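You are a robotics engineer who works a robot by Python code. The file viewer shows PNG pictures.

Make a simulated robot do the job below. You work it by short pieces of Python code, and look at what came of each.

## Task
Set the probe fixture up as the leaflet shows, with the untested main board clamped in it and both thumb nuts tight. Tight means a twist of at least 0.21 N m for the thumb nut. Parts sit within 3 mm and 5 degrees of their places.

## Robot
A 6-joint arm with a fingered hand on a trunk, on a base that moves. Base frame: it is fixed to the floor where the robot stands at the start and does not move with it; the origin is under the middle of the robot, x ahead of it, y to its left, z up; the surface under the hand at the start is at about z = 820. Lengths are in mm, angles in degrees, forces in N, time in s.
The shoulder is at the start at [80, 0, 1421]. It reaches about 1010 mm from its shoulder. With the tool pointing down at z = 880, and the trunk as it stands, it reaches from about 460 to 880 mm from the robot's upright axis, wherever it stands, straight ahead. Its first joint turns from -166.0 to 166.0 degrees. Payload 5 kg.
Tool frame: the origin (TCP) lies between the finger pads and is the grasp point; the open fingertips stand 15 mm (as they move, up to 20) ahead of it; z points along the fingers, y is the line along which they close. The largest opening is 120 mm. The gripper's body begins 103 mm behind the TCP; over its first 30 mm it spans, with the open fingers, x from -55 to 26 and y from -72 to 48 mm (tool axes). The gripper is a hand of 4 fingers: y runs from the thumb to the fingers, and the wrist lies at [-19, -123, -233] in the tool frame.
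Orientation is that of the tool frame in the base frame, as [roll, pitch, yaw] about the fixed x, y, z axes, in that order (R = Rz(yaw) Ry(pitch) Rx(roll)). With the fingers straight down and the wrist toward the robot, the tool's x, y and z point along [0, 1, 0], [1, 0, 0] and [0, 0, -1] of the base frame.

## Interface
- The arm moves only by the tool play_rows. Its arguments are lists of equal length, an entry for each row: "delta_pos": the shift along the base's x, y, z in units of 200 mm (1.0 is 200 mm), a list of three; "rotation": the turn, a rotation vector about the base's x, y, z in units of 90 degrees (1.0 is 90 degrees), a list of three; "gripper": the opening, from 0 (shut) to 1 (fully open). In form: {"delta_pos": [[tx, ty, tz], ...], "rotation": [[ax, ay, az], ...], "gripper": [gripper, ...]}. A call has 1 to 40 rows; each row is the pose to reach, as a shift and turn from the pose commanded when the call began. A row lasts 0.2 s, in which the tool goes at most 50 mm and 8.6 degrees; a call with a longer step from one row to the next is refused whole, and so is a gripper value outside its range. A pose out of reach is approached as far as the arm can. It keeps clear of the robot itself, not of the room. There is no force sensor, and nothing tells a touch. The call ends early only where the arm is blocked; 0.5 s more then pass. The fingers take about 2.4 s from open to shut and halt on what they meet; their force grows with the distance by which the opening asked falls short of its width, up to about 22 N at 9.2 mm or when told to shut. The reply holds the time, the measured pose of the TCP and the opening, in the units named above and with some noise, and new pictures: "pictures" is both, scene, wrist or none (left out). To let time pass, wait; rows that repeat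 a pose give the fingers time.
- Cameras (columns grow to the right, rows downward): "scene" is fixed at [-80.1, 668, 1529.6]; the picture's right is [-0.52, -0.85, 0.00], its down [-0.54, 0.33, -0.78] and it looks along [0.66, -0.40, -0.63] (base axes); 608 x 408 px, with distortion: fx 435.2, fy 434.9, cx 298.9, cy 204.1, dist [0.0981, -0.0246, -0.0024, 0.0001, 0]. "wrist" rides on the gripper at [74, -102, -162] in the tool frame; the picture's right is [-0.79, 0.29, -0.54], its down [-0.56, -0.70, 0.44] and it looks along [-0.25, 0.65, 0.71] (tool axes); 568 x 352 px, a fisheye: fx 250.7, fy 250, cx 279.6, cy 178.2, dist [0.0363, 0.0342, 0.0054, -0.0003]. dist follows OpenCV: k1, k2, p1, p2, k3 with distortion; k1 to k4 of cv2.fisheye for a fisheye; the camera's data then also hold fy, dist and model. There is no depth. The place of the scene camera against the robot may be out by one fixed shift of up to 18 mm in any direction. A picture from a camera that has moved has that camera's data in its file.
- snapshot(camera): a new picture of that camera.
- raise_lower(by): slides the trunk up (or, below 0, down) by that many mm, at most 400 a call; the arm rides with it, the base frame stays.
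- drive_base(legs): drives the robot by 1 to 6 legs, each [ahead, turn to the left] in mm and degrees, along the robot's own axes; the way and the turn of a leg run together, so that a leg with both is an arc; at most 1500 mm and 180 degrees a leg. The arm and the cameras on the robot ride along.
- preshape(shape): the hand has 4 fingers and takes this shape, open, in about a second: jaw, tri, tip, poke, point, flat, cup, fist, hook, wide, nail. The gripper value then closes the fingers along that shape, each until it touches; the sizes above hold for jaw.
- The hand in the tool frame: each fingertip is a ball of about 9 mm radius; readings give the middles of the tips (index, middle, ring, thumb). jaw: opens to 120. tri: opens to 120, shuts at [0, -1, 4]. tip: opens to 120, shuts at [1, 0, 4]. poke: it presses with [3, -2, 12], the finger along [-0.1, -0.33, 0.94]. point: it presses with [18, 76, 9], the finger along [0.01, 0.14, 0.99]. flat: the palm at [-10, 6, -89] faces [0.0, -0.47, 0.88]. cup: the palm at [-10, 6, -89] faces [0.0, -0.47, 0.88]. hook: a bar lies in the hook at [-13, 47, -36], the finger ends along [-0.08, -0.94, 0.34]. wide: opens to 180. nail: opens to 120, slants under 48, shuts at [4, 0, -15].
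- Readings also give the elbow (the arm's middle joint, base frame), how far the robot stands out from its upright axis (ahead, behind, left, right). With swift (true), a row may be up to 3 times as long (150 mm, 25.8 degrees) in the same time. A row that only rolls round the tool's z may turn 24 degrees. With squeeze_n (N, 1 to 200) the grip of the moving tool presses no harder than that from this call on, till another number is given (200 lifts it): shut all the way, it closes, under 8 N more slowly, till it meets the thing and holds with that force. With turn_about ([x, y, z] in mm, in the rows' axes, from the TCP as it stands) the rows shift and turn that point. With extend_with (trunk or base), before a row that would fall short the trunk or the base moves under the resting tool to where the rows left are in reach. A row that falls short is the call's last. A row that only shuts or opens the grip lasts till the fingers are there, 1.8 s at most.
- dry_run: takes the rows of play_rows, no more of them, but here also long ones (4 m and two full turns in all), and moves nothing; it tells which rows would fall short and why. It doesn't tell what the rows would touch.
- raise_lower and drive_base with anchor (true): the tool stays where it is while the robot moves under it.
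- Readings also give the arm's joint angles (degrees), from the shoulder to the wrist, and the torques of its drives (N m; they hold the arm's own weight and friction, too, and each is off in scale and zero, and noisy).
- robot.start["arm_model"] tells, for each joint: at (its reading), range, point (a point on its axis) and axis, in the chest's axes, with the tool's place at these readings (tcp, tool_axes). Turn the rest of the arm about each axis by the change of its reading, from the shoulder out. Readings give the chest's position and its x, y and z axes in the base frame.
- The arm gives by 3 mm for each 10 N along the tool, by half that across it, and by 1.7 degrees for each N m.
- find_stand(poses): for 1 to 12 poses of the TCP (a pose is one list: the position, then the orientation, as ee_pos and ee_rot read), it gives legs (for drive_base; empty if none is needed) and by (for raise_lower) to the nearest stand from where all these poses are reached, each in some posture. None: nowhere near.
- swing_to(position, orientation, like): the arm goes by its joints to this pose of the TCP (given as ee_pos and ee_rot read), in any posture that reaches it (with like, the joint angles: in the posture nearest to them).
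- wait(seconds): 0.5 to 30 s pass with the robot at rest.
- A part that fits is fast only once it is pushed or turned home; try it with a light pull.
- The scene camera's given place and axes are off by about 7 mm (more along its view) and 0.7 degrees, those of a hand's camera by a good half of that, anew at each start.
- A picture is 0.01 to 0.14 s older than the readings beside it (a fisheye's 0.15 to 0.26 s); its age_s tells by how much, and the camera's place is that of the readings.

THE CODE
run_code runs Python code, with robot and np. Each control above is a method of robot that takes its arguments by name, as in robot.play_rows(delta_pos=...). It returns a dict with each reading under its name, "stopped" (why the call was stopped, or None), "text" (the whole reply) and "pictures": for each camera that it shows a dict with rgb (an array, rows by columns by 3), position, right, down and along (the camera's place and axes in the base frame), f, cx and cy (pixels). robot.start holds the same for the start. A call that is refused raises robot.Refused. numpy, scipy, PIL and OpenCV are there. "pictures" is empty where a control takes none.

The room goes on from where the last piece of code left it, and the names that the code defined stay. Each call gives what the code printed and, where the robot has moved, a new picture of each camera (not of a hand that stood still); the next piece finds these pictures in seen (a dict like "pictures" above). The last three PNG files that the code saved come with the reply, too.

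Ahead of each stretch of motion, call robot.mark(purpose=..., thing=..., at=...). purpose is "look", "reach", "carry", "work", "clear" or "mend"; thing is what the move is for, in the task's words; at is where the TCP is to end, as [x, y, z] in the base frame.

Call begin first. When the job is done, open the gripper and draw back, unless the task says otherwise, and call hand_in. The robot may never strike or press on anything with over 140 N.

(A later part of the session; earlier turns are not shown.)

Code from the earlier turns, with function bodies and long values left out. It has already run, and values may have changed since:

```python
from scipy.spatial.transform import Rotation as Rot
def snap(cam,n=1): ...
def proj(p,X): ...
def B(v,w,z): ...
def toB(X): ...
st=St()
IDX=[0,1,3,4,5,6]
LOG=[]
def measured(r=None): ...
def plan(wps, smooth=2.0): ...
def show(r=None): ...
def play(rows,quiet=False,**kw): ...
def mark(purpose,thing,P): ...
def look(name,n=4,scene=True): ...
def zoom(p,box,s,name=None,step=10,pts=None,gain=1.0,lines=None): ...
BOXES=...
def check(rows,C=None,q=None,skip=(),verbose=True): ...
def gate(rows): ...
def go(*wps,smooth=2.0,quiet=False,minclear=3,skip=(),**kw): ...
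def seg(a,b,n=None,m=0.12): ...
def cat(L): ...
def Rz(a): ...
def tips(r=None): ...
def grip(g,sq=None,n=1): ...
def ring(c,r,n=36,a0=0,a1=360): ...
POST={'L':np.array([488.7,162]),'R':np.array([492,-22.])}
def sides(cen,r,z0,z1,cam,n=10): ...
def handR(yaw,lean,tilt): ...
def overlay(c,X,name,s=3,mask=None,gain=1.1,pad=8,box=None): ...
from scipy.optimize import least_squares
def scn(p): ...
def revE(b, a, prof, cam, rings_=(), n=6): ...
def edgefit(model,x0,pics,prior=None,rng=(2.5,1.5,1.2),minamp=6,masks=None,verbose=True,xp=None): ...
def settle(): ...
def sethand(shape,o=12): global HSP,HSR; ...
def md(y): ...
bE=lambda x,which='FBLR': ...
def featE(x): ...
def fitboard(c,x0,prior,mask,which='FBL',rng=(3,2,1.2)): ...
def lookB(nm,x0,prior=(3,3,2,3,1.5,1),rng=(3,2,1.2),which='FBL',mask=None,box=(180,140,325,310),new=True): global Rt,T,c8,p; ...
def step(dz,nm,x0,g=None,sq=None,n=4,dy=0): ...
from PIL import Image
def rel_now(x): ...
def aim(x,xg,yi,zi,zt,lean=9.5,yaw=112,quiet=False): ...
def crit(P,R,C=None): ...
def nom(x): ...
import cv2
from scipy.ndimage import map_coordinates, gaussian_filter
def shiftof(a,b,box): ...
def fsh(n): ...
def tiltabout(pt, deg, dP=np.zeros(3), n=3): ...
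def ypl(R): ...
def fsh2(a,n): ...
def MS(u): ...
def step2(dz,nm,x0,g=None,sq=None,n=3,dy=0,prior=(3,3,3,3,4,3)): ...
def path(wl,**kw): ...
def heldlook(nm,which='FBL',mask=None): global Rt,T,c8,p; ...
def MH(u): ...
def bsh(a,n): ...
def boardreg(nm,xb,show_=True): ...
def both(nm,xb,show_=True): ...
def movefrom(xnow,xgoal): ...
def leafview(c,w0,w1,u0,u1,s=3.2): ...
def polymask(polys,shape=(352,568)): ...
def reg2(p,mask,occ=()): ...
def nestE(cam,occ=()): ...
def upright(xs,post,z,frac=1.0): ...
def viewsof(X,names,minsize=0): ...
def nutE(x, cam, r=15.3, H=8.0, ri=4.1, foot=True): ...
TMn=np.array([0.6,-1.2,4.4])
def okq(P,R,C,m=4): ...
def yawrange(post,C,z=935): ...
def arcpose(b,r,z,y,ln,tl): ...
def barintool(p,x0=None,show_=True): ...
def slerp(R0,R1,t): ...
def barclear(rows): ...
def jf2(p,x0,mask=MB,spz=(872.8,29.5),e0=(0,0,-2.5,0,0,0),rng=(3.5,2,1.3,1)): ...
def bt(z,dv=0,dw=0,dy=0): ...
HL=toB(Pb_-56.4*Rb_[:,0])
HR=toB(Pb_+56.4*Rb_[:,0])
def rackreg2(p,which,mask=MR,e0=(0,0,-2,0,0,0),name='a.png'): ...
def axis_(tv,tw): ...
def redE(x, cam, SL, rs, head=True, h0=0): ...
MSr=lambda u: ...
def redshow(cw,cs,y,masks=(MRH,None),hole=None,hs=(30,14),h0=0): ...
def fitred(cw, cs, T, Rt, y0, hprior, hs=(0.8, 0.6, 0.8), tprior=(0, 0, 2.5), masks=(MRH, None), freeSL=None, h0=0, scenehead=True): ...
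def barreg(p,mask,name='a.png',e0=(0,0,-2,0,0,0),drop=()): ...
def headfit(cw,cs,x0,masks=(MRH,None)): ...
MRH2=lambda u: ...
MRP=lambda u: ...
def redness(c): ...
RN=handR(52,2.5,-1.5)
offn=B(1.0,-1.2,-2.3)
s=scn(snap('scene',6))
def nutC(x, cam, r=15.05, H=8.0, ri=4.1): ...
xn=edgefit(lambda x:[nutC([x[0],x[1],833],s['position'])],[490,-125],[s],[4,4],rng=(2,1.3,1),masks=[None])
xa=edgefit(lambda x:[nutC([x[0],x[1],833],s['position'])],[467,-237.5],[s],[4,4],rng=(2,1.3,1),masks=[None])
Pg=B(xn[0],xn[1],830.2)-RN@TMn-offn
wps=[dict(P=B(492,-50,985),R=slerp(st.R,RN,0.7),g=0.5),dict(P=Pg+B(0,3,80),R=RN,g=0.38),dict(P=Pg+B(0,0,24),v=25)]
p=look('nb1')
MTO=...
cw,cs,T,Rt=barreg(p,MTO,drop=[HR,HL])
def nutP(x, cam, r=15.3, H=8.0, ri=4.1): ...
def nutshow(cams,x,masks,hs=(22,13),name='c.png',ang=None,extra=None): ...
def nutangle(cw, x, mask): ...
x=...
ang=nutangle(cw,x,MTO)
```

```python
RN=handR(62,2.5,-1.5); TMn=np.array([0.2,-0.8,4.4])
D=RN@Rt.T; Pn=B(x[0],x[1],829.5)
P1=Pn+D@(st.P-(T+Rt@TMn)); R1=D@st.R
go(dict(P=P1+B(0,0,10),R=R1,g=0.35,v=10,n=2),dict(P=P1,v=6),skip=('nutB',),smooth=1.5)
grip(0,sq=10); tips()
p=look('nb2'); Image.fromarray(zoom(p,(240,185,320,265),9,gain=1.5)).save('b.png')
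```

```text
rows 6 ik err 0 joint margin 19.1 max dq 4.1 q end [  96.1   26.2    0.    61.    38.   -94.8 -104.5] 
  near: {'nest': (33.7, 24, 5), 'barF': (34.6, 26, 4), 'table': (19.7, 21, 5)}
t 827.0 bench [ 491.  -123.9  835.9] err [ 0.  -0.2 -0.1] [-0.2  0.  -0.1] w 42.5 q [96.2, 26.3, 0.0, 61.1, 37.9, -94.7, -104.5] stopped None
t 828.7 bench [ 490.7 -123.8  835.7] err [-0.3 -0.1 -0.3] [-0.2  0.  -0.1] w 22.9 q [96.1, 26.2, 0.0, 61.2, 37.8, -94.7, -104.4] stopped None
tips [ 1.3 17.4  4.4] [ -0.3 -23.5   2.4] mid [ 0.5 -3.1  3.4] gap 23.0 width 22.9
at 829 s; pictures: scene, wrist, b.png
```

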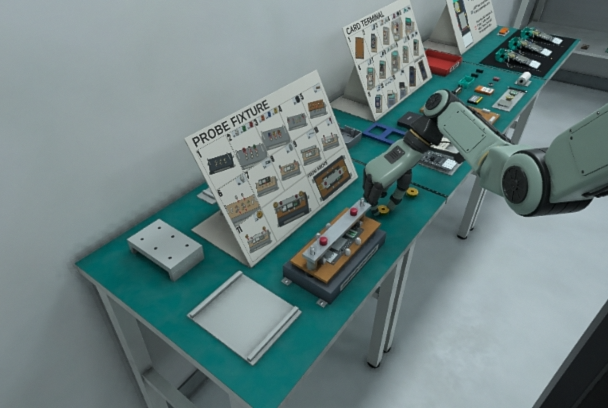

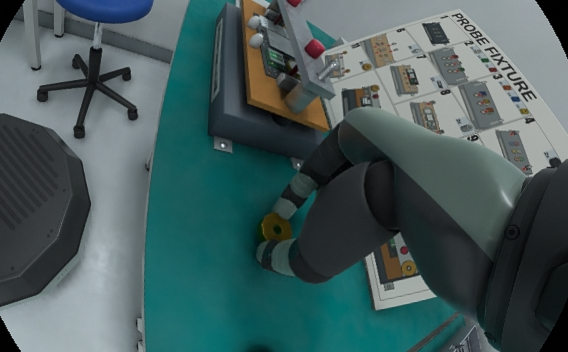

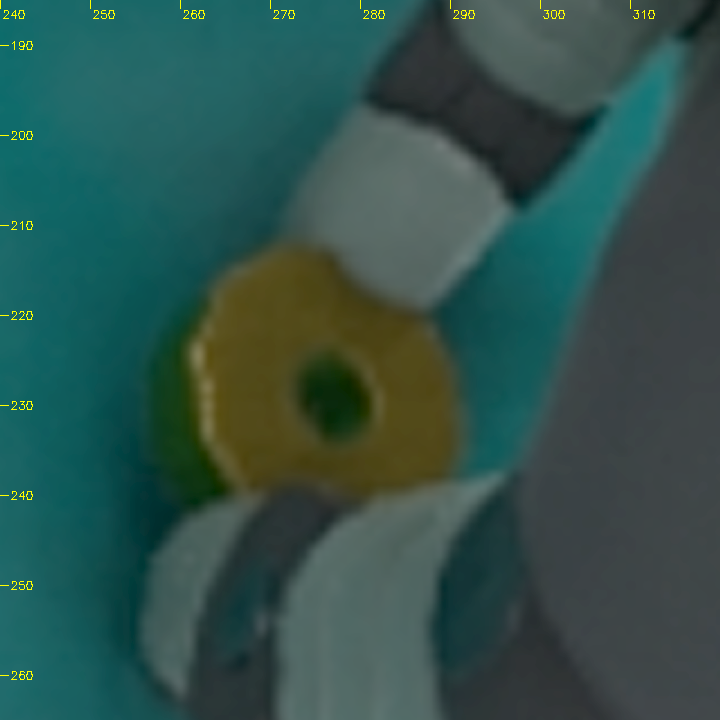

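```python
MTN=polymask([[(340,115),(305,150),(283,188),(271,208),(277,214),(281,219),(288,221),(298,209),(308,203),(298,236),(270,237),(258,241),(254,252),(257,265),(285,278),(320,286),(395,232),(430,275),(480,320),(500,352),(568,352),(568,160),(520,170),(400,115),(360,105)]])
cw,cs,T,Rt=barreg(p,MTN,name=None,drop=[HR,HL])
x=edgefit(lambda x:[nutC(x,cw['position'])],[*toB(T+Rt@[0.5,-3,0.5])[:2],832.2,0,0],[cw],[3,3,.3,2,2],rng=(2,1.3,1),masks=[MTN],minamp=4)
NT=Rt.T@(B(*x[:3])-T); print('nut top in tool',NT)
Ph=B(*POST['R'],929.5+5+13.3)-st.R@NT-B(0.3,-1.5,-2.3)
mark('carry','thumb nut',Ph-B(0,0,8))
wps=[dict(P=st.P+B(0,0,25),v=15),dict(P=st.P+B(0,12,100),v=35),dict(P=Ph+B(0,-45,14),v=30),dict(P=Ph+B(0,-3,8),v=25),dict(P=Ph,v=8)]
rows=plan(wps); print([toB(P+R@NT).round().tolist() for P,R,g in rows]); sethand('tip',24)
go(*wps,skip=('nutB',)); del BOXES['nutB']
settle(); tips()
p=look('nb3')
MTN2=lambda u:MTN(u)&(np.hypot(u[:,0]-274,u[:,1]-229)>21)
cw,cs,T,Rt=barreg(p,MTN2,drop=[HR,HL])
x=edgefit(lambda x:[nutC(x,c['position']) for c in (cw,cs)],[*toB(T+Rt@NT),0,0],[cw,cs],[3,3,3,6,6],rng=(2,1.3,1),masks=[MTN,None],minamp=4)
nutshow((cw,cs),x,(MTN,None)); print('nut-post',x[:2]-POST['R'],'in tool',Rt.T@(B(*x[:3])-T))
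```

```text
ew [-0.4 -0.5 -0.7 -0.1  0.  -0.1] es [ 0.4  0.5 -0.4] tool-cmd [-0.3 -2.6 -1.9]
fit [489.27, -128.81, 832.21, -0.44, -0.66] n [55] mad px 0.1
nut top in tool [ 0.2 -3.   1.8]
[[490.0, -126.0, 838.0], [490.0, -126.0, 848.0], [490.0, -124.0, 870.0], [490.0, -120.0, 899.0], [490.0, -110.0, 928.0], [491.0, -92.0, 948.0], [492.0, -68.0, 959.0], [492.0, -45.0, 961.0], [492.0, -27.0, 956.0], [492.0, -22.0, 952.0], [492.0, -21.0, 950.0]]
rows 11 ik err 0 joint margin 5.0 max dq 5.7 q end [  86.8   17.6    0.    94.    41.  -107.8  -81.4] 
  near: {'postR': (9.5, 19, 10), 'spR': (33.6, 19, 10), 'barF': (25.0, 19, 10), 'rpR': (16.4, 20, 10), 'table': (23.5, 21, 0)}
t 831.2 bench [493.9 -19.5 952.2] err [ 0.3 -1.   0.2] [-0.2 -0.1 -0.1] w 21.8 q [86.8, 17.7, 0.0, 94.1, 40.8, -107.8, -81.4] stopped None
tips [ 2.8 17.4  5. ] [ -0.3 -23.5   2.4] mid [ 1.2 -3.1  3.7] gap 23.1 width 21.8
ew [-0.3  1.4 -1.  -0.3  0.2 -0.2] es [ 0.4  0.5 -0.4] tool-cmd [ 1.2 -0.4 -2.4]
fit [492.9, -21.23, 948.78, -0.36, -1.02] n [49, 72] mad px 0.19
nut-post [0.5 1.3] in tool [ 0.6 -3.   0.7]
at 832 s; pictures: scene, wrist, a.png, c.png
```

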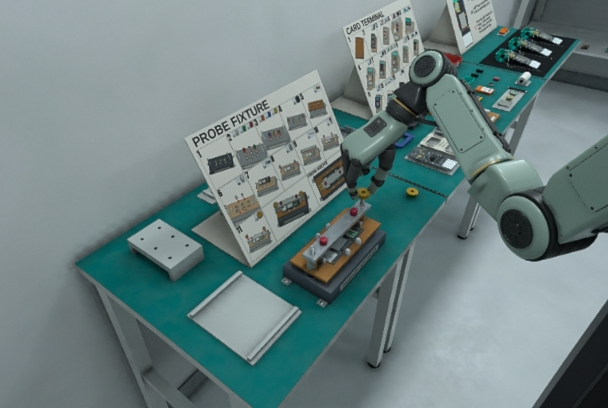

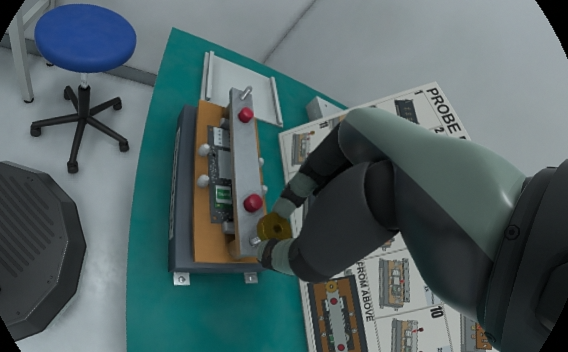

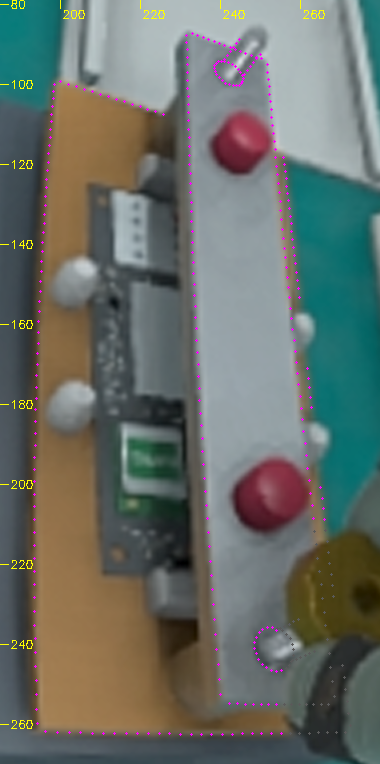

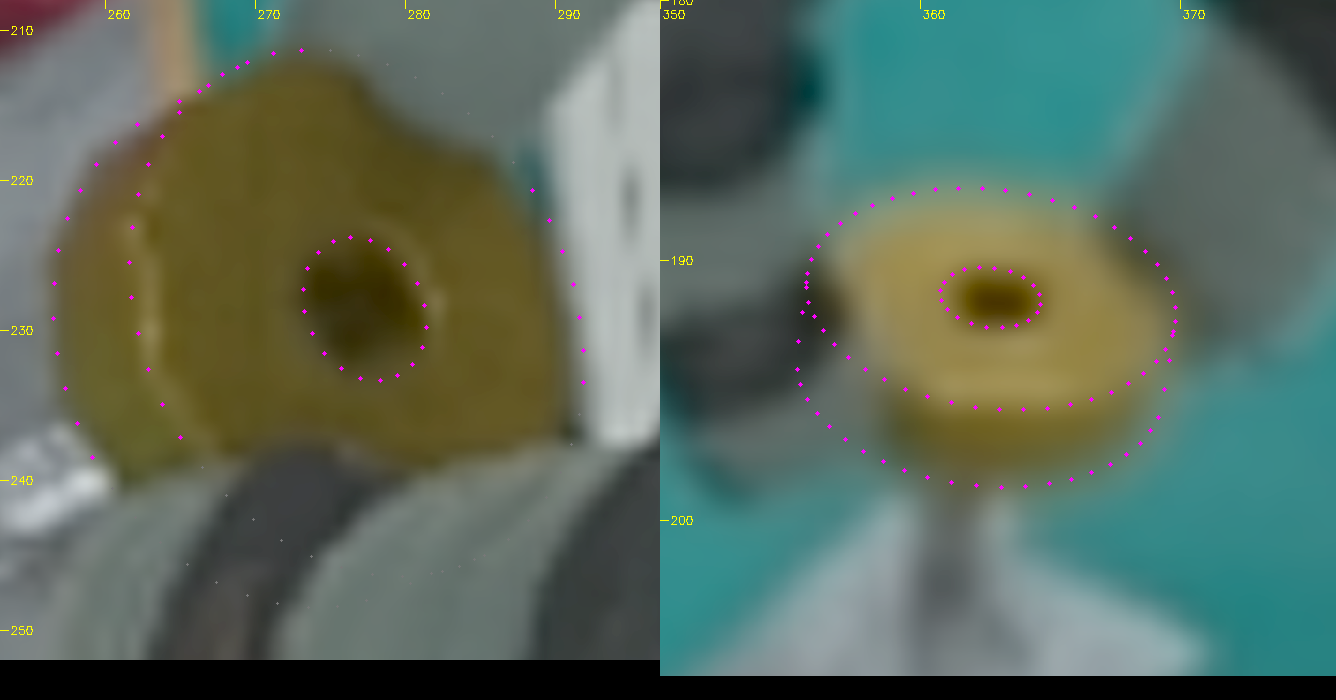

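```python
MSn=lambda u:(u[:,0]>358.6)&~((u[:,0]>366.3)&(u[:,1]<193.5))
x=edgefit(lambda x:[nutC(x,c['position']) for c in (cw,cs)],x,[cw,cs],[3,3,3,3,3],rng=(1.3,1),masks=[MTN,MSn],minamp=3)
nutshow((cw,cs),x,(MTN,MSn)); print('nut-post',x[:2]-POST['R'],'in tool',Rt.T@(B(*x[:3])-T))
# hole only
x2=edgefit(lambda x:[ring(B(*x),4.1,24) for c in (cw,cs)],x[:3],[cw,cs],[3,3,3],rng=(1.3,1),masks=[MTN,None],minamp=3); print(x2[:2]-POST['R'],x2[2])
# post check in the scene and wrist pictures
y_=edgefit(lambda y:[cat(sides(B(y[0],y[1],0),3.95,913,921,c['position'],10)) for c in (cw,cs)],POST['R'],[cw,cs],[1,1],rng=(1.3,1),masks=[MTN,None],minamp=3); print(y_-POST['R'])
```

```text
fit [492.78, -21.27, 948.91, -0.27, -0.45] n [49, 56] mad px 0.14
nut-post [0.3 1.3] in tool [ 0.7 -3.1  0.6]
fit [492.78, -21.16, 948.85] n [20, 24] mad px 0.13
[0.3 1.4] 948.8507606207775
fit [493.65, -23.0] n [10, 13] mad px 0.07
[ 1.2 -0.5]
at 832 s; pictures: c.png
```

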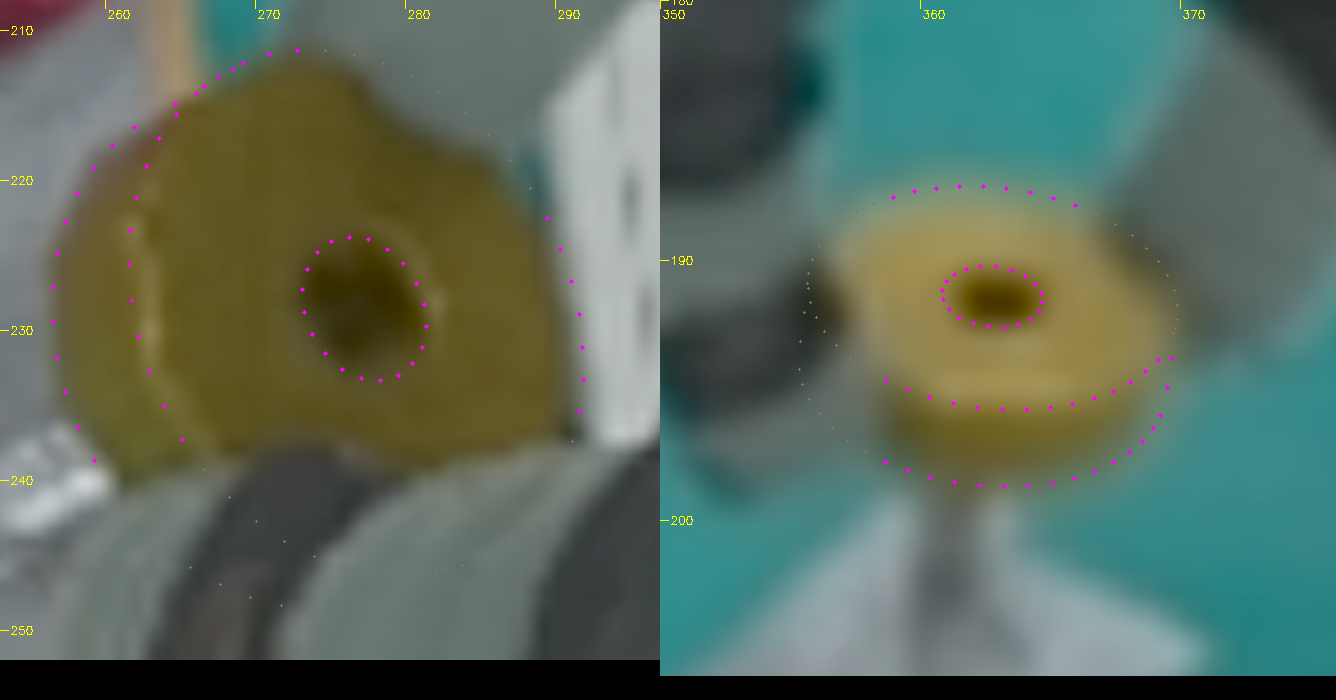

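```python
AM=robot.start['arm_model']
def jac(r,Pt):
    q=np.array(r['joint angles']); Cm=np.eye(4); Cm[:3,:3]=np.array(r['chest axes']).T; Cm[:3,3]=r['chest position']; M=Cm.copy(); J=[]
    for i in range(7):
        ax=np.array(AM['axis'][i]); pt=np.array(AM['point'][i])
        if i==2: continue
        a=M[:3,:3]@ax; o=M[:3,:3]@pt+M[:3,3]; J.append(np.r_[np.cross(a,Pt-o)/1000,a])
        Rm=Rot.from_rotvec(ax/np.linalg.norm(ax)*np.radians(q[i]-AM['at'][i])).as_matrix(); D=np.eye(4); D[:3,:3]=Rm; D[:3,3]=pt-Rm@pt; M=M@D
    return np.array(J)   # tau = J @ [F, M] exerted by the hand on the world
SIG=np.array([.3,.4,.3,.09,.09,.03])
def wrench(tq,tq0,r,Pt,mprior=0.08):
    J=jac(r,Pt); d=(np.array(tq)-np.array(tq0))[IDX]
    A=np.r_[J/SIG[:,None],np.diag([1/30,1/30,1/30,1/mprior,1/mprior,1/2])]; b=np.r_[d/SIG,np.zeros(6)]
    w=np.linalg.lstsq(A,b,rcond=None)[0]; cov=np.linalg.inv(A.T@A)
    print('dtau',d.round(2).tolist(),'F(v,w,z)',toB(w[:3]).round(1).tolist(),'Mz %.3f'%w[5],'+-',np.sqrt(np.diag(cov))[[0,1,2,5]].round(2).tolist()); return w
tq0=st.r['joint torques']; print(tq0,IDX)
P1,R1=upright(x,POST['R'],945.5)
P1=P1+B(-0.1,0,0)
go(dict(P=P1,R=R1,n=1.5),dict(P=P1-B(0,0,6),v=2.5),smooth=1.0,skip=('postR',),minclear=0)
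tq1=st.r['joint torques']; settle(); tips(); print(tq1,st.r['joint torques'])
wrench((np.array(tq1)+st.r['joint torques'])/2,tq0,st.r,B(*POST['R'],935))
p=look('nb4')
cw,cs,T,Rt=barreg(p,MTN2,name=None,drop=[HR,HL])
def nutfit(cw,cs,x0,mask=None,prior=(3,3,3,4,4),ms=None):
    mask=mask or MTN; u0=proj(cs,B(*x0[:3]))[0]
    ms=ms or (lambda u:(u[:,0]>u0[0]-4.2)&~((u[:,0]>u0[0]+3.5)&(u[:,1]<u0[1]+2)))
    x=edgefit(lambda x:[nutC(x,c['position']) for c in (cw,cs)],x0,[cw,cs],prior,rng=(2,1.3,1),masks=[mask,ms],minamp=3)
    nutshow((cw,cs),x,(mask,ms)); return x
x=nutfit(cw,cs,[*toB(T+Rt@[0.7,-3.1,0.6]),0,0]); print('nut-post',x[:2]-POST['R'],'in tool',Rt.T@(B(*x[:3])-T))
```

```text
[1.44, 19.82, 0.71, 8.44, 1.16, 0.29, -0.11] [0, 1, 3, 4, 5, 6]
rows 5 ik err 0 joint margin 7.3 max dq 0.4 q end [  86.7   17.3    0.    93.    40.2 -106.8  -82.4] 
  near: {'spR': (24.7, 19, 4), 'barF': (15.9, 19, 4), 'rpR': (7.7, 20, 4)}
t 832.9 bench [493.  -20.6 942.9] err [-0.2 -0.8  0.4] [ 0.   0.2 -0.1] w 21.8 q [86.7, 17.5, 0.0, 92.9, 40.2, -106.9, -82.3] stopped None
tips [ 2.8 17.4  5. ] [ -0.7 -22.9   2.4] mid [ 1.  -2.8  3.7] gap 22.5 width 21.7
[1.61, 19.73, 0.59, 8.41, 1.06, 0.15, -0.11] [1.51, 19.04, 0.54, 8.47, 1.12, 0.21, -0.08]
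dtau [0.12, -0.44, 0.0, -0.07, -0.11, 0.02] F(v,w,z) [-0.5, -0.0, -0.2] Mz -0.008 +- [0.44, 0.43, 0.61, 0.06]
ew [ 0.5  1.5 -0.8 -0.2  0.1 -0.1] es [ 0.3  0.5 -0.4] tool-cmd [ 0.8 -0.6 -1.9]
fit [492.42, -22.37, 939.0, 2.24, 1.55] n [53, 57] mad px 0.23
nut-post [-0.   0.2] in tool [ 0.4 -2.5  1.6]
at 833 s; pictures: scene, wrist, c.png
```

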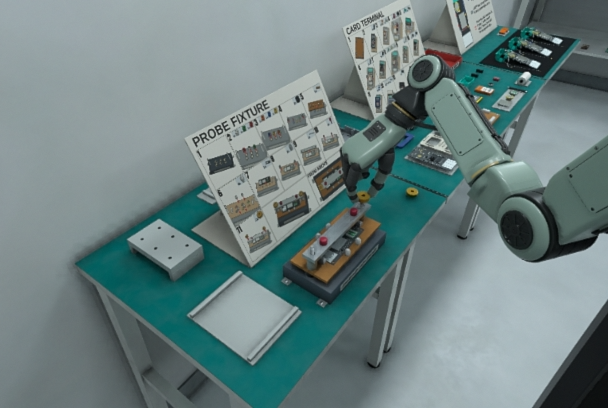

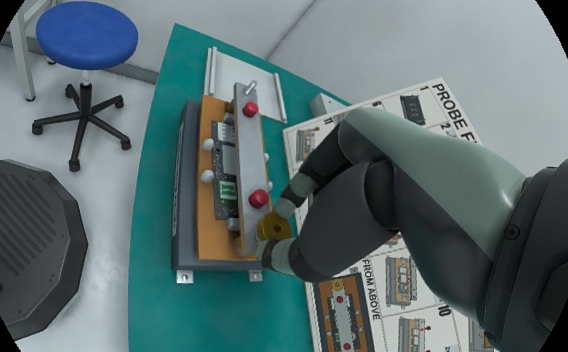

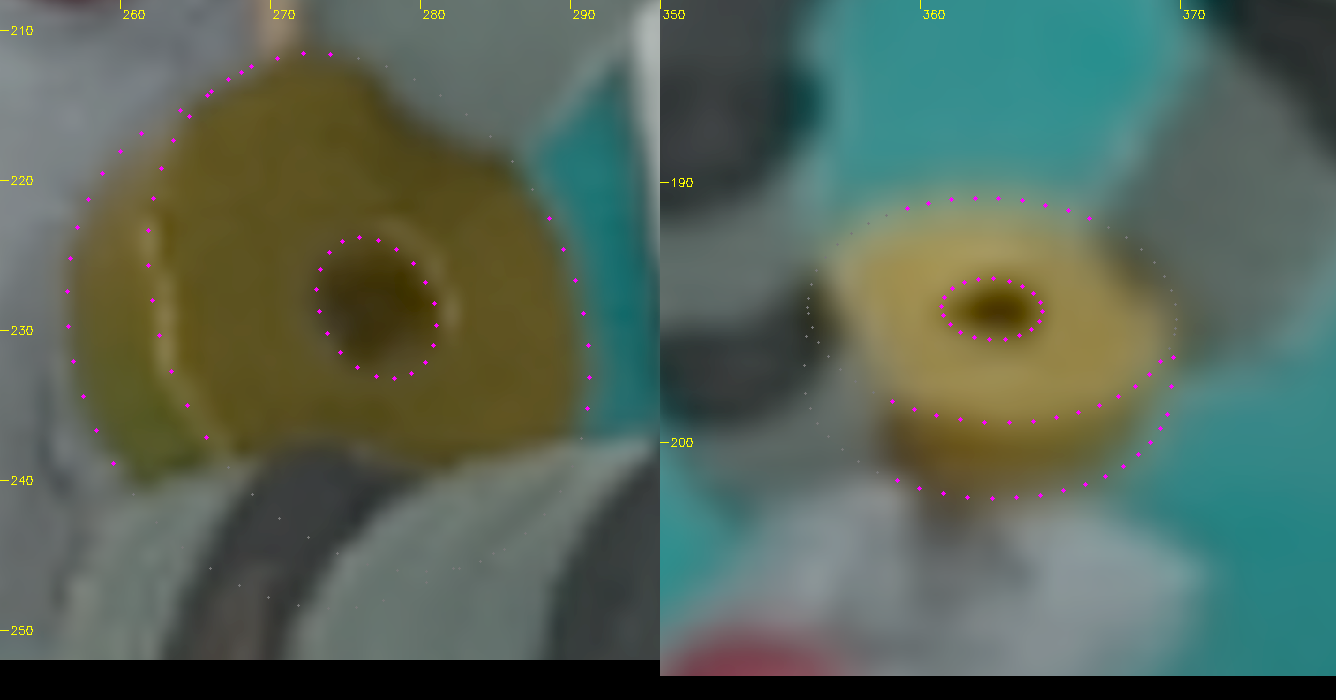

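```python
tq0=np.mean([tq0,tq1,st.r['joint torques']],0); z0=st.P[2]
for i in range(3):
    go(dict(P=st.P-B(0,0,3.5),n=1.5),smooth=0.5,skip=('postR',),minclear=0,quiet=True); show()
    w=wrench(st.r['joint torques'],tq0,st.r,B(*POST['R'],935)); tips()
    if w[2]<-2: break
p=look('nb5')
cw,cs,T,Rt=barreg(p,MTN2,name=None,drop=[HR,HL])
x=nutfit(cw,cs,[*toB(T+Rt@[0.6,-2.8,0.8]),0,0]); print('nut-post',x[:2]-POST['R'],'in tool',Rt.T@(B(*x[:3])-T),'lowered',z0-st.P[2])
```

```text
t 834.3 bench [492.8 -21.1 939.1] err [-0.4 -1.3  0.1] [ 0.1  0.1 -0.1] w 21.7 q [86.7, 17.4, 0.0, 92.3, 40.1, -106.5, -82.7] stopped None
dtau [-0.3, -0.78, -0.33, -0.08, 0.13, 0.01] F(v,w,z) [0.6, 0.5, -1.7] Mz -0.048 +- [0.44, 0.43, 0.61, 0.06]
tips [ 2.8 17.4  5. ] [ -0.7 -22.9   2.4] mid [ 1.  -2.8  3.7] gap 22.5 width 21.7
t 835.0 bench [493.8 -20.7 936. ] err [ 0.6 -0.9  0.5] [ 0.1  0.1 -0.1] w 21.2 q [86.7, 17.2, 0.0, 92.0, 40.0, -106.1, -83.1] stopped None
dtau [0.06, -0.46, -0.53, -0.09, -0.26, 0.07] F(v,w,z) [-0.9, 0.2, -0.5] Mz -0.031 +- [0.45, 0.44, 0.61, 0.06]
tips [ 2.8 17.4  5. ] [  0.9 -22.8   3.3] mid [ 1.8 -2.7  4.2] gap 22.3 width 21.2
Traceback (most recent call last):
  File "code493", line 3, in <module>
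    go(dict(P=st.P-B(0,0,3.5),n=1.5),smooth=0.5,skip=('postR',),minclear=0,quiet=True); show()
    ~~^^^^^^^^^^^^^^^^^^^^^^^^^^^^^^^^^^^^^^^^^^^^^^^^^^^^^^^^^^^^^^^^^^^^^^^^^^^^^^^^
  File "code13", line 49, in go
    if bad: raise RuntimeError('too near: %s'%bad)
            ^^^^^^^^^^^^^^^^^^^^^^^^^^^^^^^^^^^^^^
RuntimeError: too near: {'rpR': (-0.6, 20, 1)}
at 835 s; pictures: scene, wrist
```

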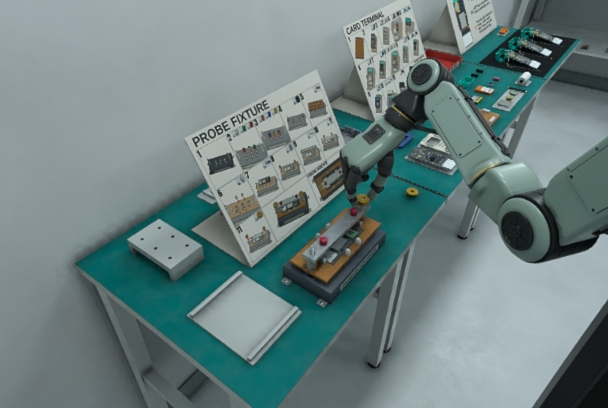

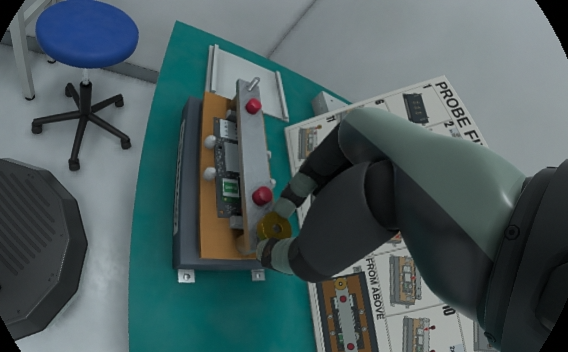

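```python
p=look('nb5')
cw,cs,T,Rt=barreg(p,MTN2,name=None,drop=[HR,HL])
x=nutfit(cw,cs,[*toB(T+Rt@[0.6,-2.8,0.8]),0,0]); print('nut-post',x[:2]-POST['R'],'in tool',Rt.T@(B(*x[:3])-T),'lowered',z0-st.P[2])
def dpin(X,H):
    dr=np.hypot(X[...,0]-H[0],X[...,1]-H[1])-8; dz=X[...,2]-922
    return np.where((dr>0)&(dz>0),np.hypot(np.maximum(dr,0),np.maximum(dz,0)),np.maximum(dr,dz))
f=np.array(st.r['fingertips']); F=toB(T+f@Rt.T); print(F,dpin(F,HR)-9)
Image.fromarray(zoom(p,(225,175,315,265),9,gain=1.5)).save('b.png')
```

```text
ew [-0.6  2.9 -1.1 -0.1  0.1 -0.2] es [ 0.3  0.5 -0.3] tool-cmd [ 0.9  0.1 -2.1]
fit [492.49, -21.27, 932.02, 1.64, 1.76] n [48, 42] mad px 0.21
nut-post [0.1 1.3] in tool [ 0.7 -2.1  1.4] lowered 7.0
[[ 500.    -3.1  928.6]
 [ 500.1  -26.4 1002.6]
 [ 518.2  -39.  1011.3]
 [ 482.7  -39.4  929.8]] [ 3.6 78.  93.8 37.3]
at 835 s; pictures: c.png, b.png
```

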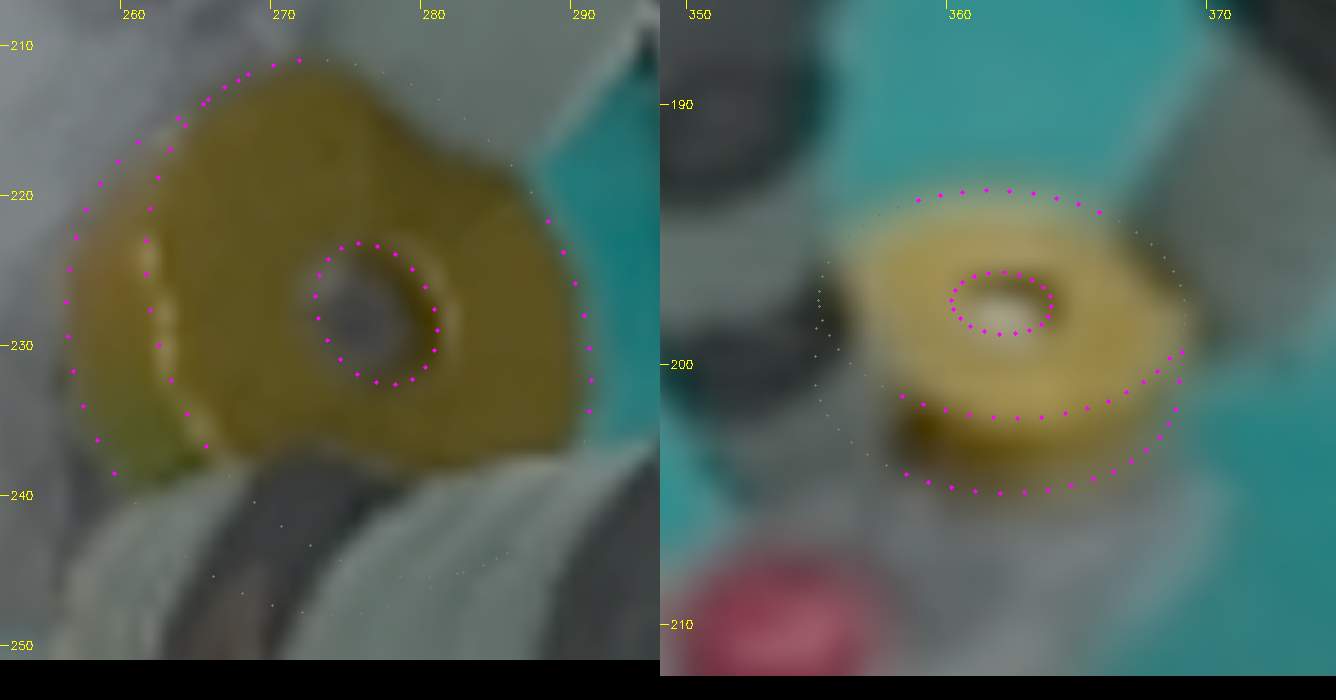

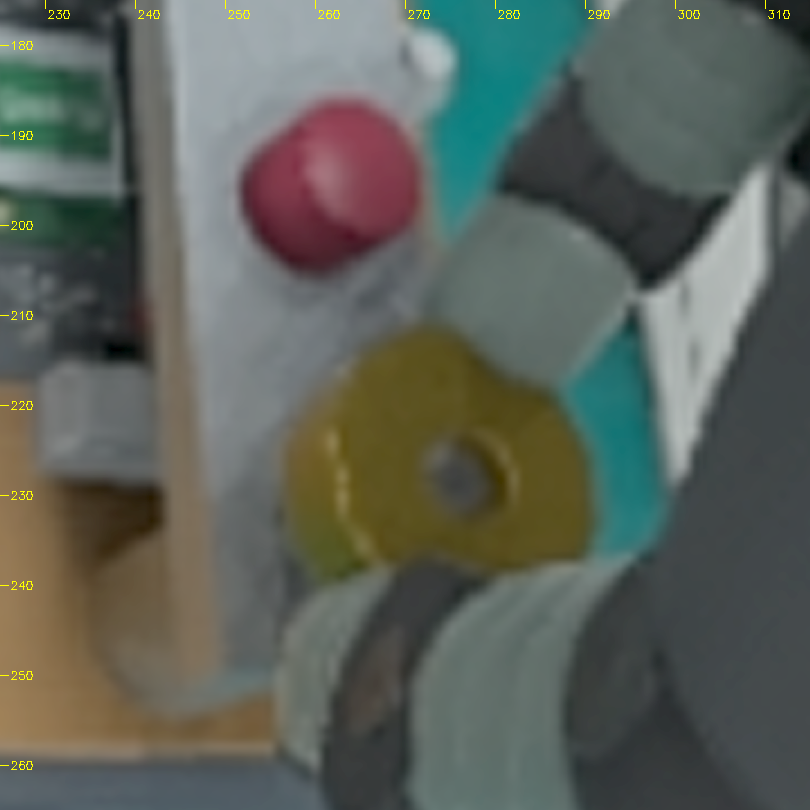

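```python
del BOXES['rpR'],BOXES['rpL']
NT=np.array([0.6,-2.6,1.2])
def screwrows(dyaw,dz,step=8.0,g=None,shift=(0,0),ease=True):
    n=max(1,int(np.ceil(abs(dyaw)/step))); A=st.P+st.R@NT; rows=[]
    ts=np.arange(1,n+1)/n
    if ease and n>=4:
        n+=1; v=np.ones(n); v[0]=v[-1]=0.5; ts=np.cumsum(v)/v.sum()
    for t in ts:
        R=Rz(dyaw*t)@st.R; rows.append((A+B(shift[0],shift[1],dz)*t-R@NT,R,st.g if g is None else g))
    return rows
def pinclear(rows,H,o):
    h=o/2+9; Y=np.array([[1,-1+h,5],[0,-1-h,3.3],[1,h+6,-17],[0,-h-7,-17]]); r=np.array([9,9,11,12])
    return round(float(min((dpin(toB(P+B(1,-.8,-2.1)+Y@R.T),H)-r).min() for P,R,g in rows)),1)
for i in range(2):
    rows=screwrows(-8,-3.0,step=4.1,shift=(0,-0.4) if i==0 else (0,0)); print('pin',pinclear(rows,HR,22)); 
    play(rows); w=wrench(st.r['joint torques'],tq0,st.r,B(*POST['R'],925)); tips()
    if w[2]<-2.5: break
settle(); w=wrench(st.r['joint torques'],tq0,st.r,B(*POST['R'],925))
p=look('nb6')
cw,cs,T,Rt=barreg(p,MTN2,name=None,drop=[HR,HL])
x=nutfit(cw,cs,[*toB(T+Rt@NT),0,0]); print('nut-post',x[:2]-POST['R'],'in tool',Rt.T@(B(*x[:3])-T),'lowered',z0-st.P[2])
Image.fromarray(zoom(p,(225,175,315,265),9,gain=1.5)).save('b.png')
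```

```text
pin 5.7
t 835.6 bench [493.7 -21.2 933.6] err [ 0.3 -0.8  1.1] [0.1 0.2 0.4] w 21.1 q [87.0, 15.1, 0.0, 94.7, 39.0, -102.3, -77.1] stopped None
dtau [0.31, -1.33, -0.11, -0.2, -0.14, 0.06] F(v,w,z) [-0.9, -0.0, -1.0] Mz -0.084 +- [0.45, 0.43, 0.62, 0.06]
tips [ 1.8 19.   5.7] [  0.9 -22.8   3.3] mid [ 1.4 -1.9  4.5] gap 23.9 width 21.1
pin 7.9
t 836.2 bench [493.3 -20.9 931.5] err [-0.3 -0.2  2. ] [-0.2 -0.1  0.4] w 22.2 q [86.9, 12.3, 0.0, 98.3, 37.2, -97.8, -70.7] stopped None
dtau [0.43, -3.87, -0.8, -0.83, 0.33, -0.06] F(v,w,z) [0.9, -0.6, -6.3] Mz -0.163 +- [0.48, 0.43, 0.64, 0.06]
tips [ 1.8 19.   5.7] [  0.2 -23.2   2.7] mid [ 1.  -2.1  4.2] gap 24.3 width 22.2
dtau [0.6, -4.32, -0.95, -0.83, 0.29, -0.05] F(v,w,z) [0.7, -0.6, -6.7] Mz -0.177 +- [0.48, 0.43, 0.64, 0.06]
ew [ 0.6  0.2 -1.  -0.2  0.2 -0.1] es [ 0.3  0.6 -0.3] tool-cmd [ 0.8 -0.6  0.5]
fit [492.95, -22.78, 928.62, 1.19, 1.25] n [46, 45] mad px 0.12
nut-post [ 0.5 -0.2] in tool [ 0.1 -2.1  1.4] lowered 13.0
at 837 s; pictures: scene, wrist, c.png, b.png
```

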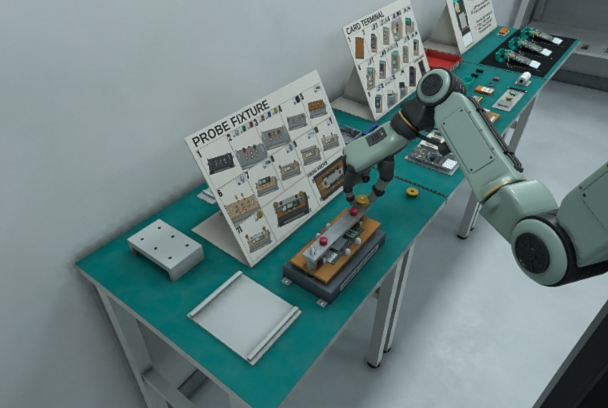

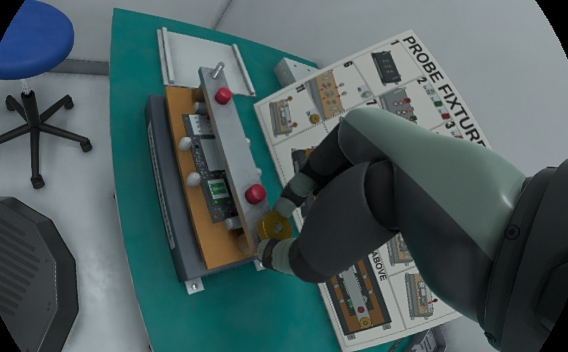

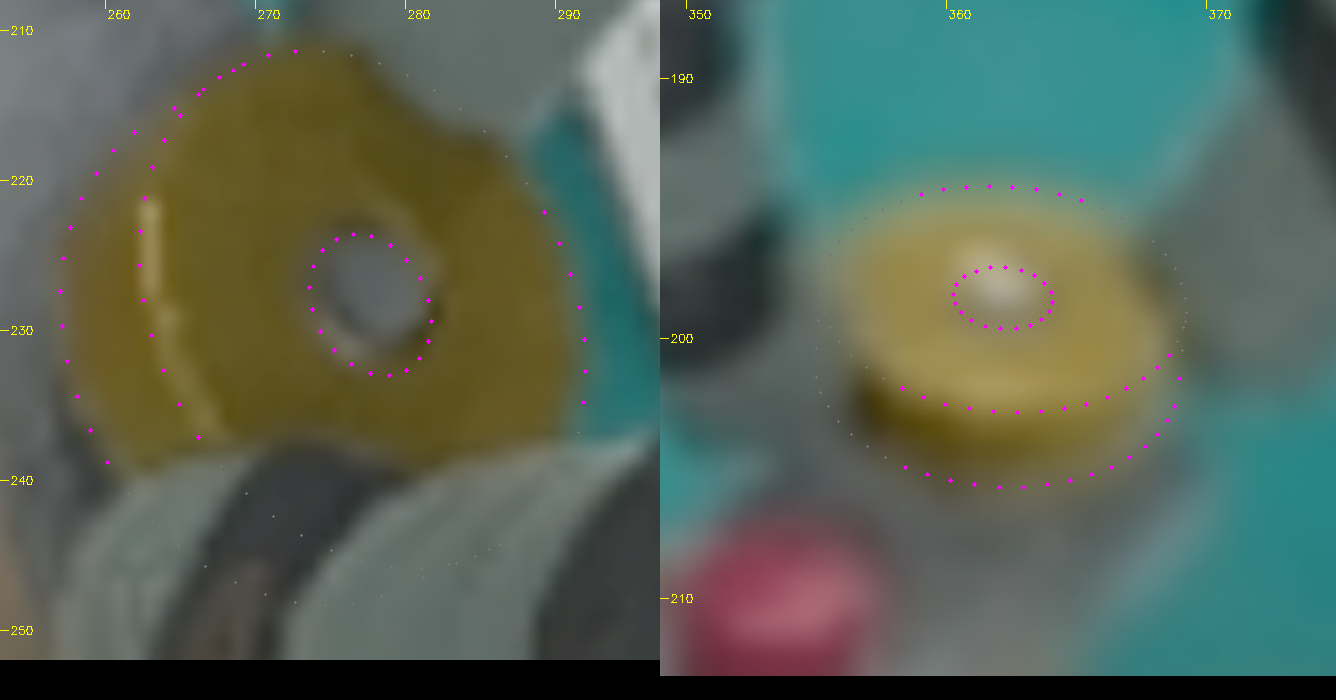

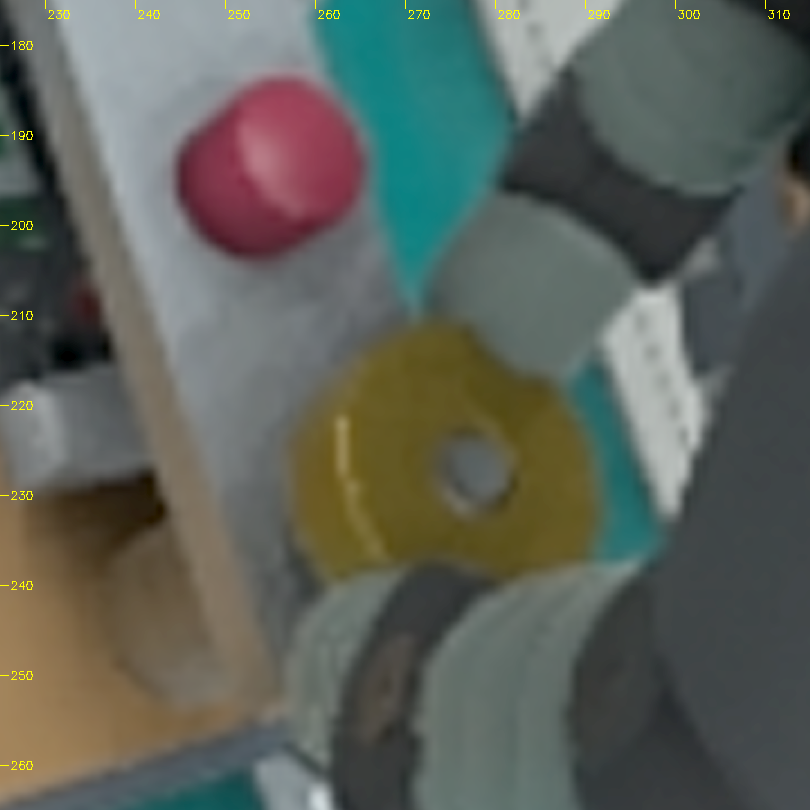

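```python
def frames(r):
    q=np.array(r['joint angles']); M=np.eye(4); M[:3,:3]=np.array(r['chest axes']).T; out=[]
    for i in IDX:
        ax=np.array(AM['axis'][i]); ax=ax/np.linalg.norm(ax); pt=np.array(AM['point'][i]); a=M[:3,:3]@ax
        Rm=Rot.from_rotvec(ax*np.radians(q[i]-AM['at'][i])).as_matrix(); D=np.eye(4); D[:3,:3]=Rm; D[:3,3]=pt-Rm@pt; M=M@D; out.append((a,M[:3,:3].copy()))
    return out
def gfeat(r):
    Fm=frames(r); out=[]
    for j in range(6):
        n=np.cross([0,0,1],Fm[j][0]); out.append(np.r_[np.concatenate([n@Fm[k][1] for k in range(j,6)]),1])
    return out
LL=[l for l in LOG[:-2] if 'joint torques' in l]; print(len(LL))
FE=[gfeat(l) for l in LL]; TQ=np.array([l['joint torques'] for l in LL])[:,IDX]; Q=np.array([l['joint angles'] for l in LL])[:,IDX]
dQ=np.r_[np.zeros((1,6)),np.diff(Q,axis=0)]; SG=np.zeros_like(dQ)
for i in range(1,len(Q)): SG[i]=np.where(np.abs(dQ[i])>0.35,np.sign(dQ[i]),SG[i-1])
GC=[]
for j in range(6):
    A=np.c_[np.array([f[j] for f in FE]),SG[:,j]]; b=TQ[:,j]; w_=np.ones(len(b))
    for it in range(8):
        co=np.linalg.solve((A*w_[:,None]).T@A+1e-4*np.eye(A.shape[1]),(A*w_[:,None]).T@b); res=b-A@co; s_=1.48*np.median(np.abs(res)); w_=1/(1+(res/(2*s_))**2)
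    GC.append(co); print(j,'sigma %.3f friction %.3f'%(s_,co[-1]),'last res',res[-8:].round(2).tolist())
def tau0(r,sg=None):
    f=gfeat(r); return np.array([f[j]@GC[j][:-1]+(0 if sg is None else sg[j]*GC[j][-1]) for j in range(6)])
print((np.array(st.r['joint torques'])[IDX]-tau0(st.r)).round(2))
```

```text
319
0 sigma 0.297 friction -0.066 last res [0.09, 0.09, -0.58, -0.41, 0.08, 0.32, -0.07, 0.29]
1 sigma 0.550 friction 0.038 last res [-0.21, -0.3, -0.7, -0.55, 0.76, 0.9, -0.05, 0.35]
2 sigma 0.361 friction 0.009 last res [0.12, 0.27, -0.65, -0.81, 0.2, 0.37, 0.05, -0.16]
3 sigma 0.085 friction -0.011 last res [0.02, -0.02, -0.26, 0.17, 0.18, -0.06, -0.09, -0.1]
4 sigma 0.104 friction 0.012 last res [-0.04, 0.1, 0.2, 0.14, 0.12, -0.1, 0.12, -0.26]
5 sigma 0.042 friction -0.000 last res [-0.05, 0.01, -0.02, -0.06, -0.06, -0.03, -0.01, 0.05]
[ 0.9 -1.8 -0.9 -0.8 -0.  -0.1]
at 837 s; pictures: none, as the robot has not moved
```

```python
SIG=np.array([.3,.55,.36,.085,.10,.042])
def wr(rs=None,Pt=None,mprior=0.05,verbose=True):
    rs=rs or [st.r]; r=rs[-1]; Pt=B(*CUR,923) if Pt is None else Pt
    J=jac(r,Pt); d=np.mean([np.array(a['joint torques'])[IDX]-tau0(a) for a in rs],0)
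    A=np.r_[J/SIG[:,None],np.diag([1/30,1/30,1/30,1/mprior,1/mprior,1/2])]; b=np.r_[d/SIG,np.zeros(6)]
    w=np.linalg.lstsq(A,b,rcond=None)[0]; cov=np.linalg.inv(A.T@A)
    if verbose: print('  yaw %.0f'%ypl(measured(r)[1])[0],'dtau',d.round(2).tolist(),'F',toB(w[:3]).round(1).tolist(),'Mz %.3f +-%.2f'%(w[5],np.sqrt(cov[5,5])))
    return w
CUR=POST['R']; wr(); print(ypl(st.R))
rows=screwrows(-104,-0.3); print('pin',pinclear(rows,HR,22)); em,mm,worst,q=check(rows,skip=('postR','barF','spR')); gate(rows)
mark('work','thumb nut',rows[-1][0])
play(rows); wr(); tips(); settle(); wr()
p=look('nb7')
cw,cs,T,Rt=barreg(p,MTN2,drop=[HR,HL])
x=edgefit(lambda x:[nutC([*CUR,x[0]],cw['position'])],[928],[cw],[3],rng=(2,1.3,1),masks=[MTN],minamp=3)
nutshow((cw,cs),[*CUR,x[0],0,0],(MTN,None)); print('in tool',Rt.T@(B(*CUR,x[0])-T))
Image.fromarray(zoom(p,(225,175,315,265),9,gain=1.5)).save('b.png')
```

```text
yaw 46 dtau [0.89, -1.76, -0.92, -0.81, -0.01, -0.07] F [-0.4, -1.6, -3.5] Mz -0.049 +-0.06
[46.1  2.5 -1.1]
pin 6.4
Traceback (most recent call last):
  File "code13", line 37, in check
    for k,v in clear(q,P,R,C,skip).items():
               ~~~~~^^^^^^^^^^^^^^
  File "code243", line 2, in clear
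    X,r=spheres(q,P,R,C); D=dict(leaf=dleaf(X),sL=dstrut(X,122),sR=dstrut(X,-130),wall=WALL-0.02*X[:,1]-X[:,0],leaf2=dleaf2(X),postL=dpost(X,*POST['L']),postR=dpost(X,*POST['R']))
                                      ~~~~~^^^
  File "code13", line 18, in dleaf
    Y=np.c_[(X-LA)@LU,X[:,1],(X-LA)@LN]; return dbox(Y,[0,-216,-1],[LL,208,5])
                                                ~~~~^^^^^^^^^^^^^^^^^^^^^^^^^^
  File "code13", line 15, in dbox
    d=np.maximum(np.maximum(np.array(lo)-X,X-np.array(hi)),0); return np.linalg.norm(d,axis=1)
                                             ~~~~~~~~^^^^
ValueError: setting an array element with a sequence. The requested array has an inhomogeneous shape after 1 dimensions. The detected shape was (3,) + inhomogeneous part.
at 837 s; pictures: none, as the robot has not moved
```

```python
LOGF=LL; LL=float(np.hypot(152,262))
import types
mine={'Q','TQ','FE','A','b','SG','GC','F','D','C','T','RP','RQ','RN','HB','HL','HR','MB','MR','NT','AM','SIG','CUR','E','LL','dQ','X','XT','P','R','s','x','y','w','f','d','c','p','e','q','Pc','Rc','Pe','Pp','Pg','Pb','Pt','Ph','Pn','P1','P2','R1','C0','RP2','NP2','RBar','MRH','MRP','MTO','MTN'}
import dis
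for n,fn in list(globals().items()):
    if isinstance(fn,types.FunctionType):
        def gl(co):
            s_={i.argval for i in dis.get_instructions(co) if i.opname=='LOAD_GLOBAL'}
            for k in co.co_consts:
                if isinstance(k,types.CodeType): s_|=gl(k)
            return s_
        u=gl(fn.__code__)&mine
        if u: print(n,u,end='; ')
print()
rows=screwrows(-104,-0.3); em,mm,worst,q=check(rows,skip=('postR','barF','spR')); gate(rows)
mark('work','thumb nut',rows[-1][0])
play(rows); wr(); tips(); settle(); wr()
p=look('nb7')
cw,cs,T,Rt=barreg(p,MTN2,drop=[HR,HL])
x=edgefit(lambda x:[nutC([*CUR,x[0]],cw['position'])],[928],[cw],[3],rng=(2,1.3,1),masks=[MTN],minamp=3)
nutshow((cw,cs),[*CUR,x[0],0,0],(MTN,None)); print('in tool',Rt.T@(B(*CUR,x[0])-T))
Image.fromarray(zoom(p,(225,175,315,265),9,gain=1.5)).save('b.png')
```

```text
wr {'CUR', 'SIG'}; dleaf {'LL'}; dleaf2 {'LL'}; reachpin {'RP'}; f_ {'C0', 'q'}; lookB {'T', 'p'}; MS {'T', 'p'}; rel_now {'T', 'p'}; nom {'T'}; heldlook {'T', 'p'}; MH {'T', 'p'}; barintool {'E', 'MB'}; jf2 {'E'}; barreg {'E'}; MRP {'MRH'}; MRH2 {'MRH'}; MTN2 {'MTN'}; jac {'AM'}; wrench {'SIG'}; nutfit {'MTN'}; screwrows {'NT'}; frames {'AM'}; tau0 {'GC'}; 
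rows 14 ik err 0 joint margin 19.5 max dq 10.2 q end [ 61.3   3.3   0.  109.4 -29.9 -88.   44.1] 
  near: {'stopR': (29.8, 19, 12), 'board': (33.8, 19, 13)}
t 839.9 bench [491.  -23.9 931.8] err [-1.3  0.8  2.6] [-0.2 -0.2 -0. ] w 20.5 q [61.3, 3.3, 0.0, 109.7, -30.1, -88.1, 43.9] stopped None
  yaw -58 dtau [0.43, -0.93, -1.49, -0.28, 0.08, 0.03] F [1.4, -2.3, -3.6] Mz -0.043 +-0.06
tips [ 2.3 17.3  5.4] [  0.1 -24.4   3.9] mid [ 1.2 -3.5  4.7] gap 23.8 width 20.5
  yaw -58 dtau [1.2, -0.5, -1.59, -0.21, 0.09, 0.01] F [1.7, -2.8, -4.3] Mz -0.014 +-0.06
ew [ 2.3  0.7 -1.8 -0.1  0.2 -0.1] es [ 0.3  0.6 -0.3] tool-cmd [ 1.2 -0.8  0.8]
fit [927.53] n [44] mad px 0.26
in tool [ 0.7 -3.2  2.4]
at 840 s; pictures: scene, wrist, a.png, c.png, b.png
```

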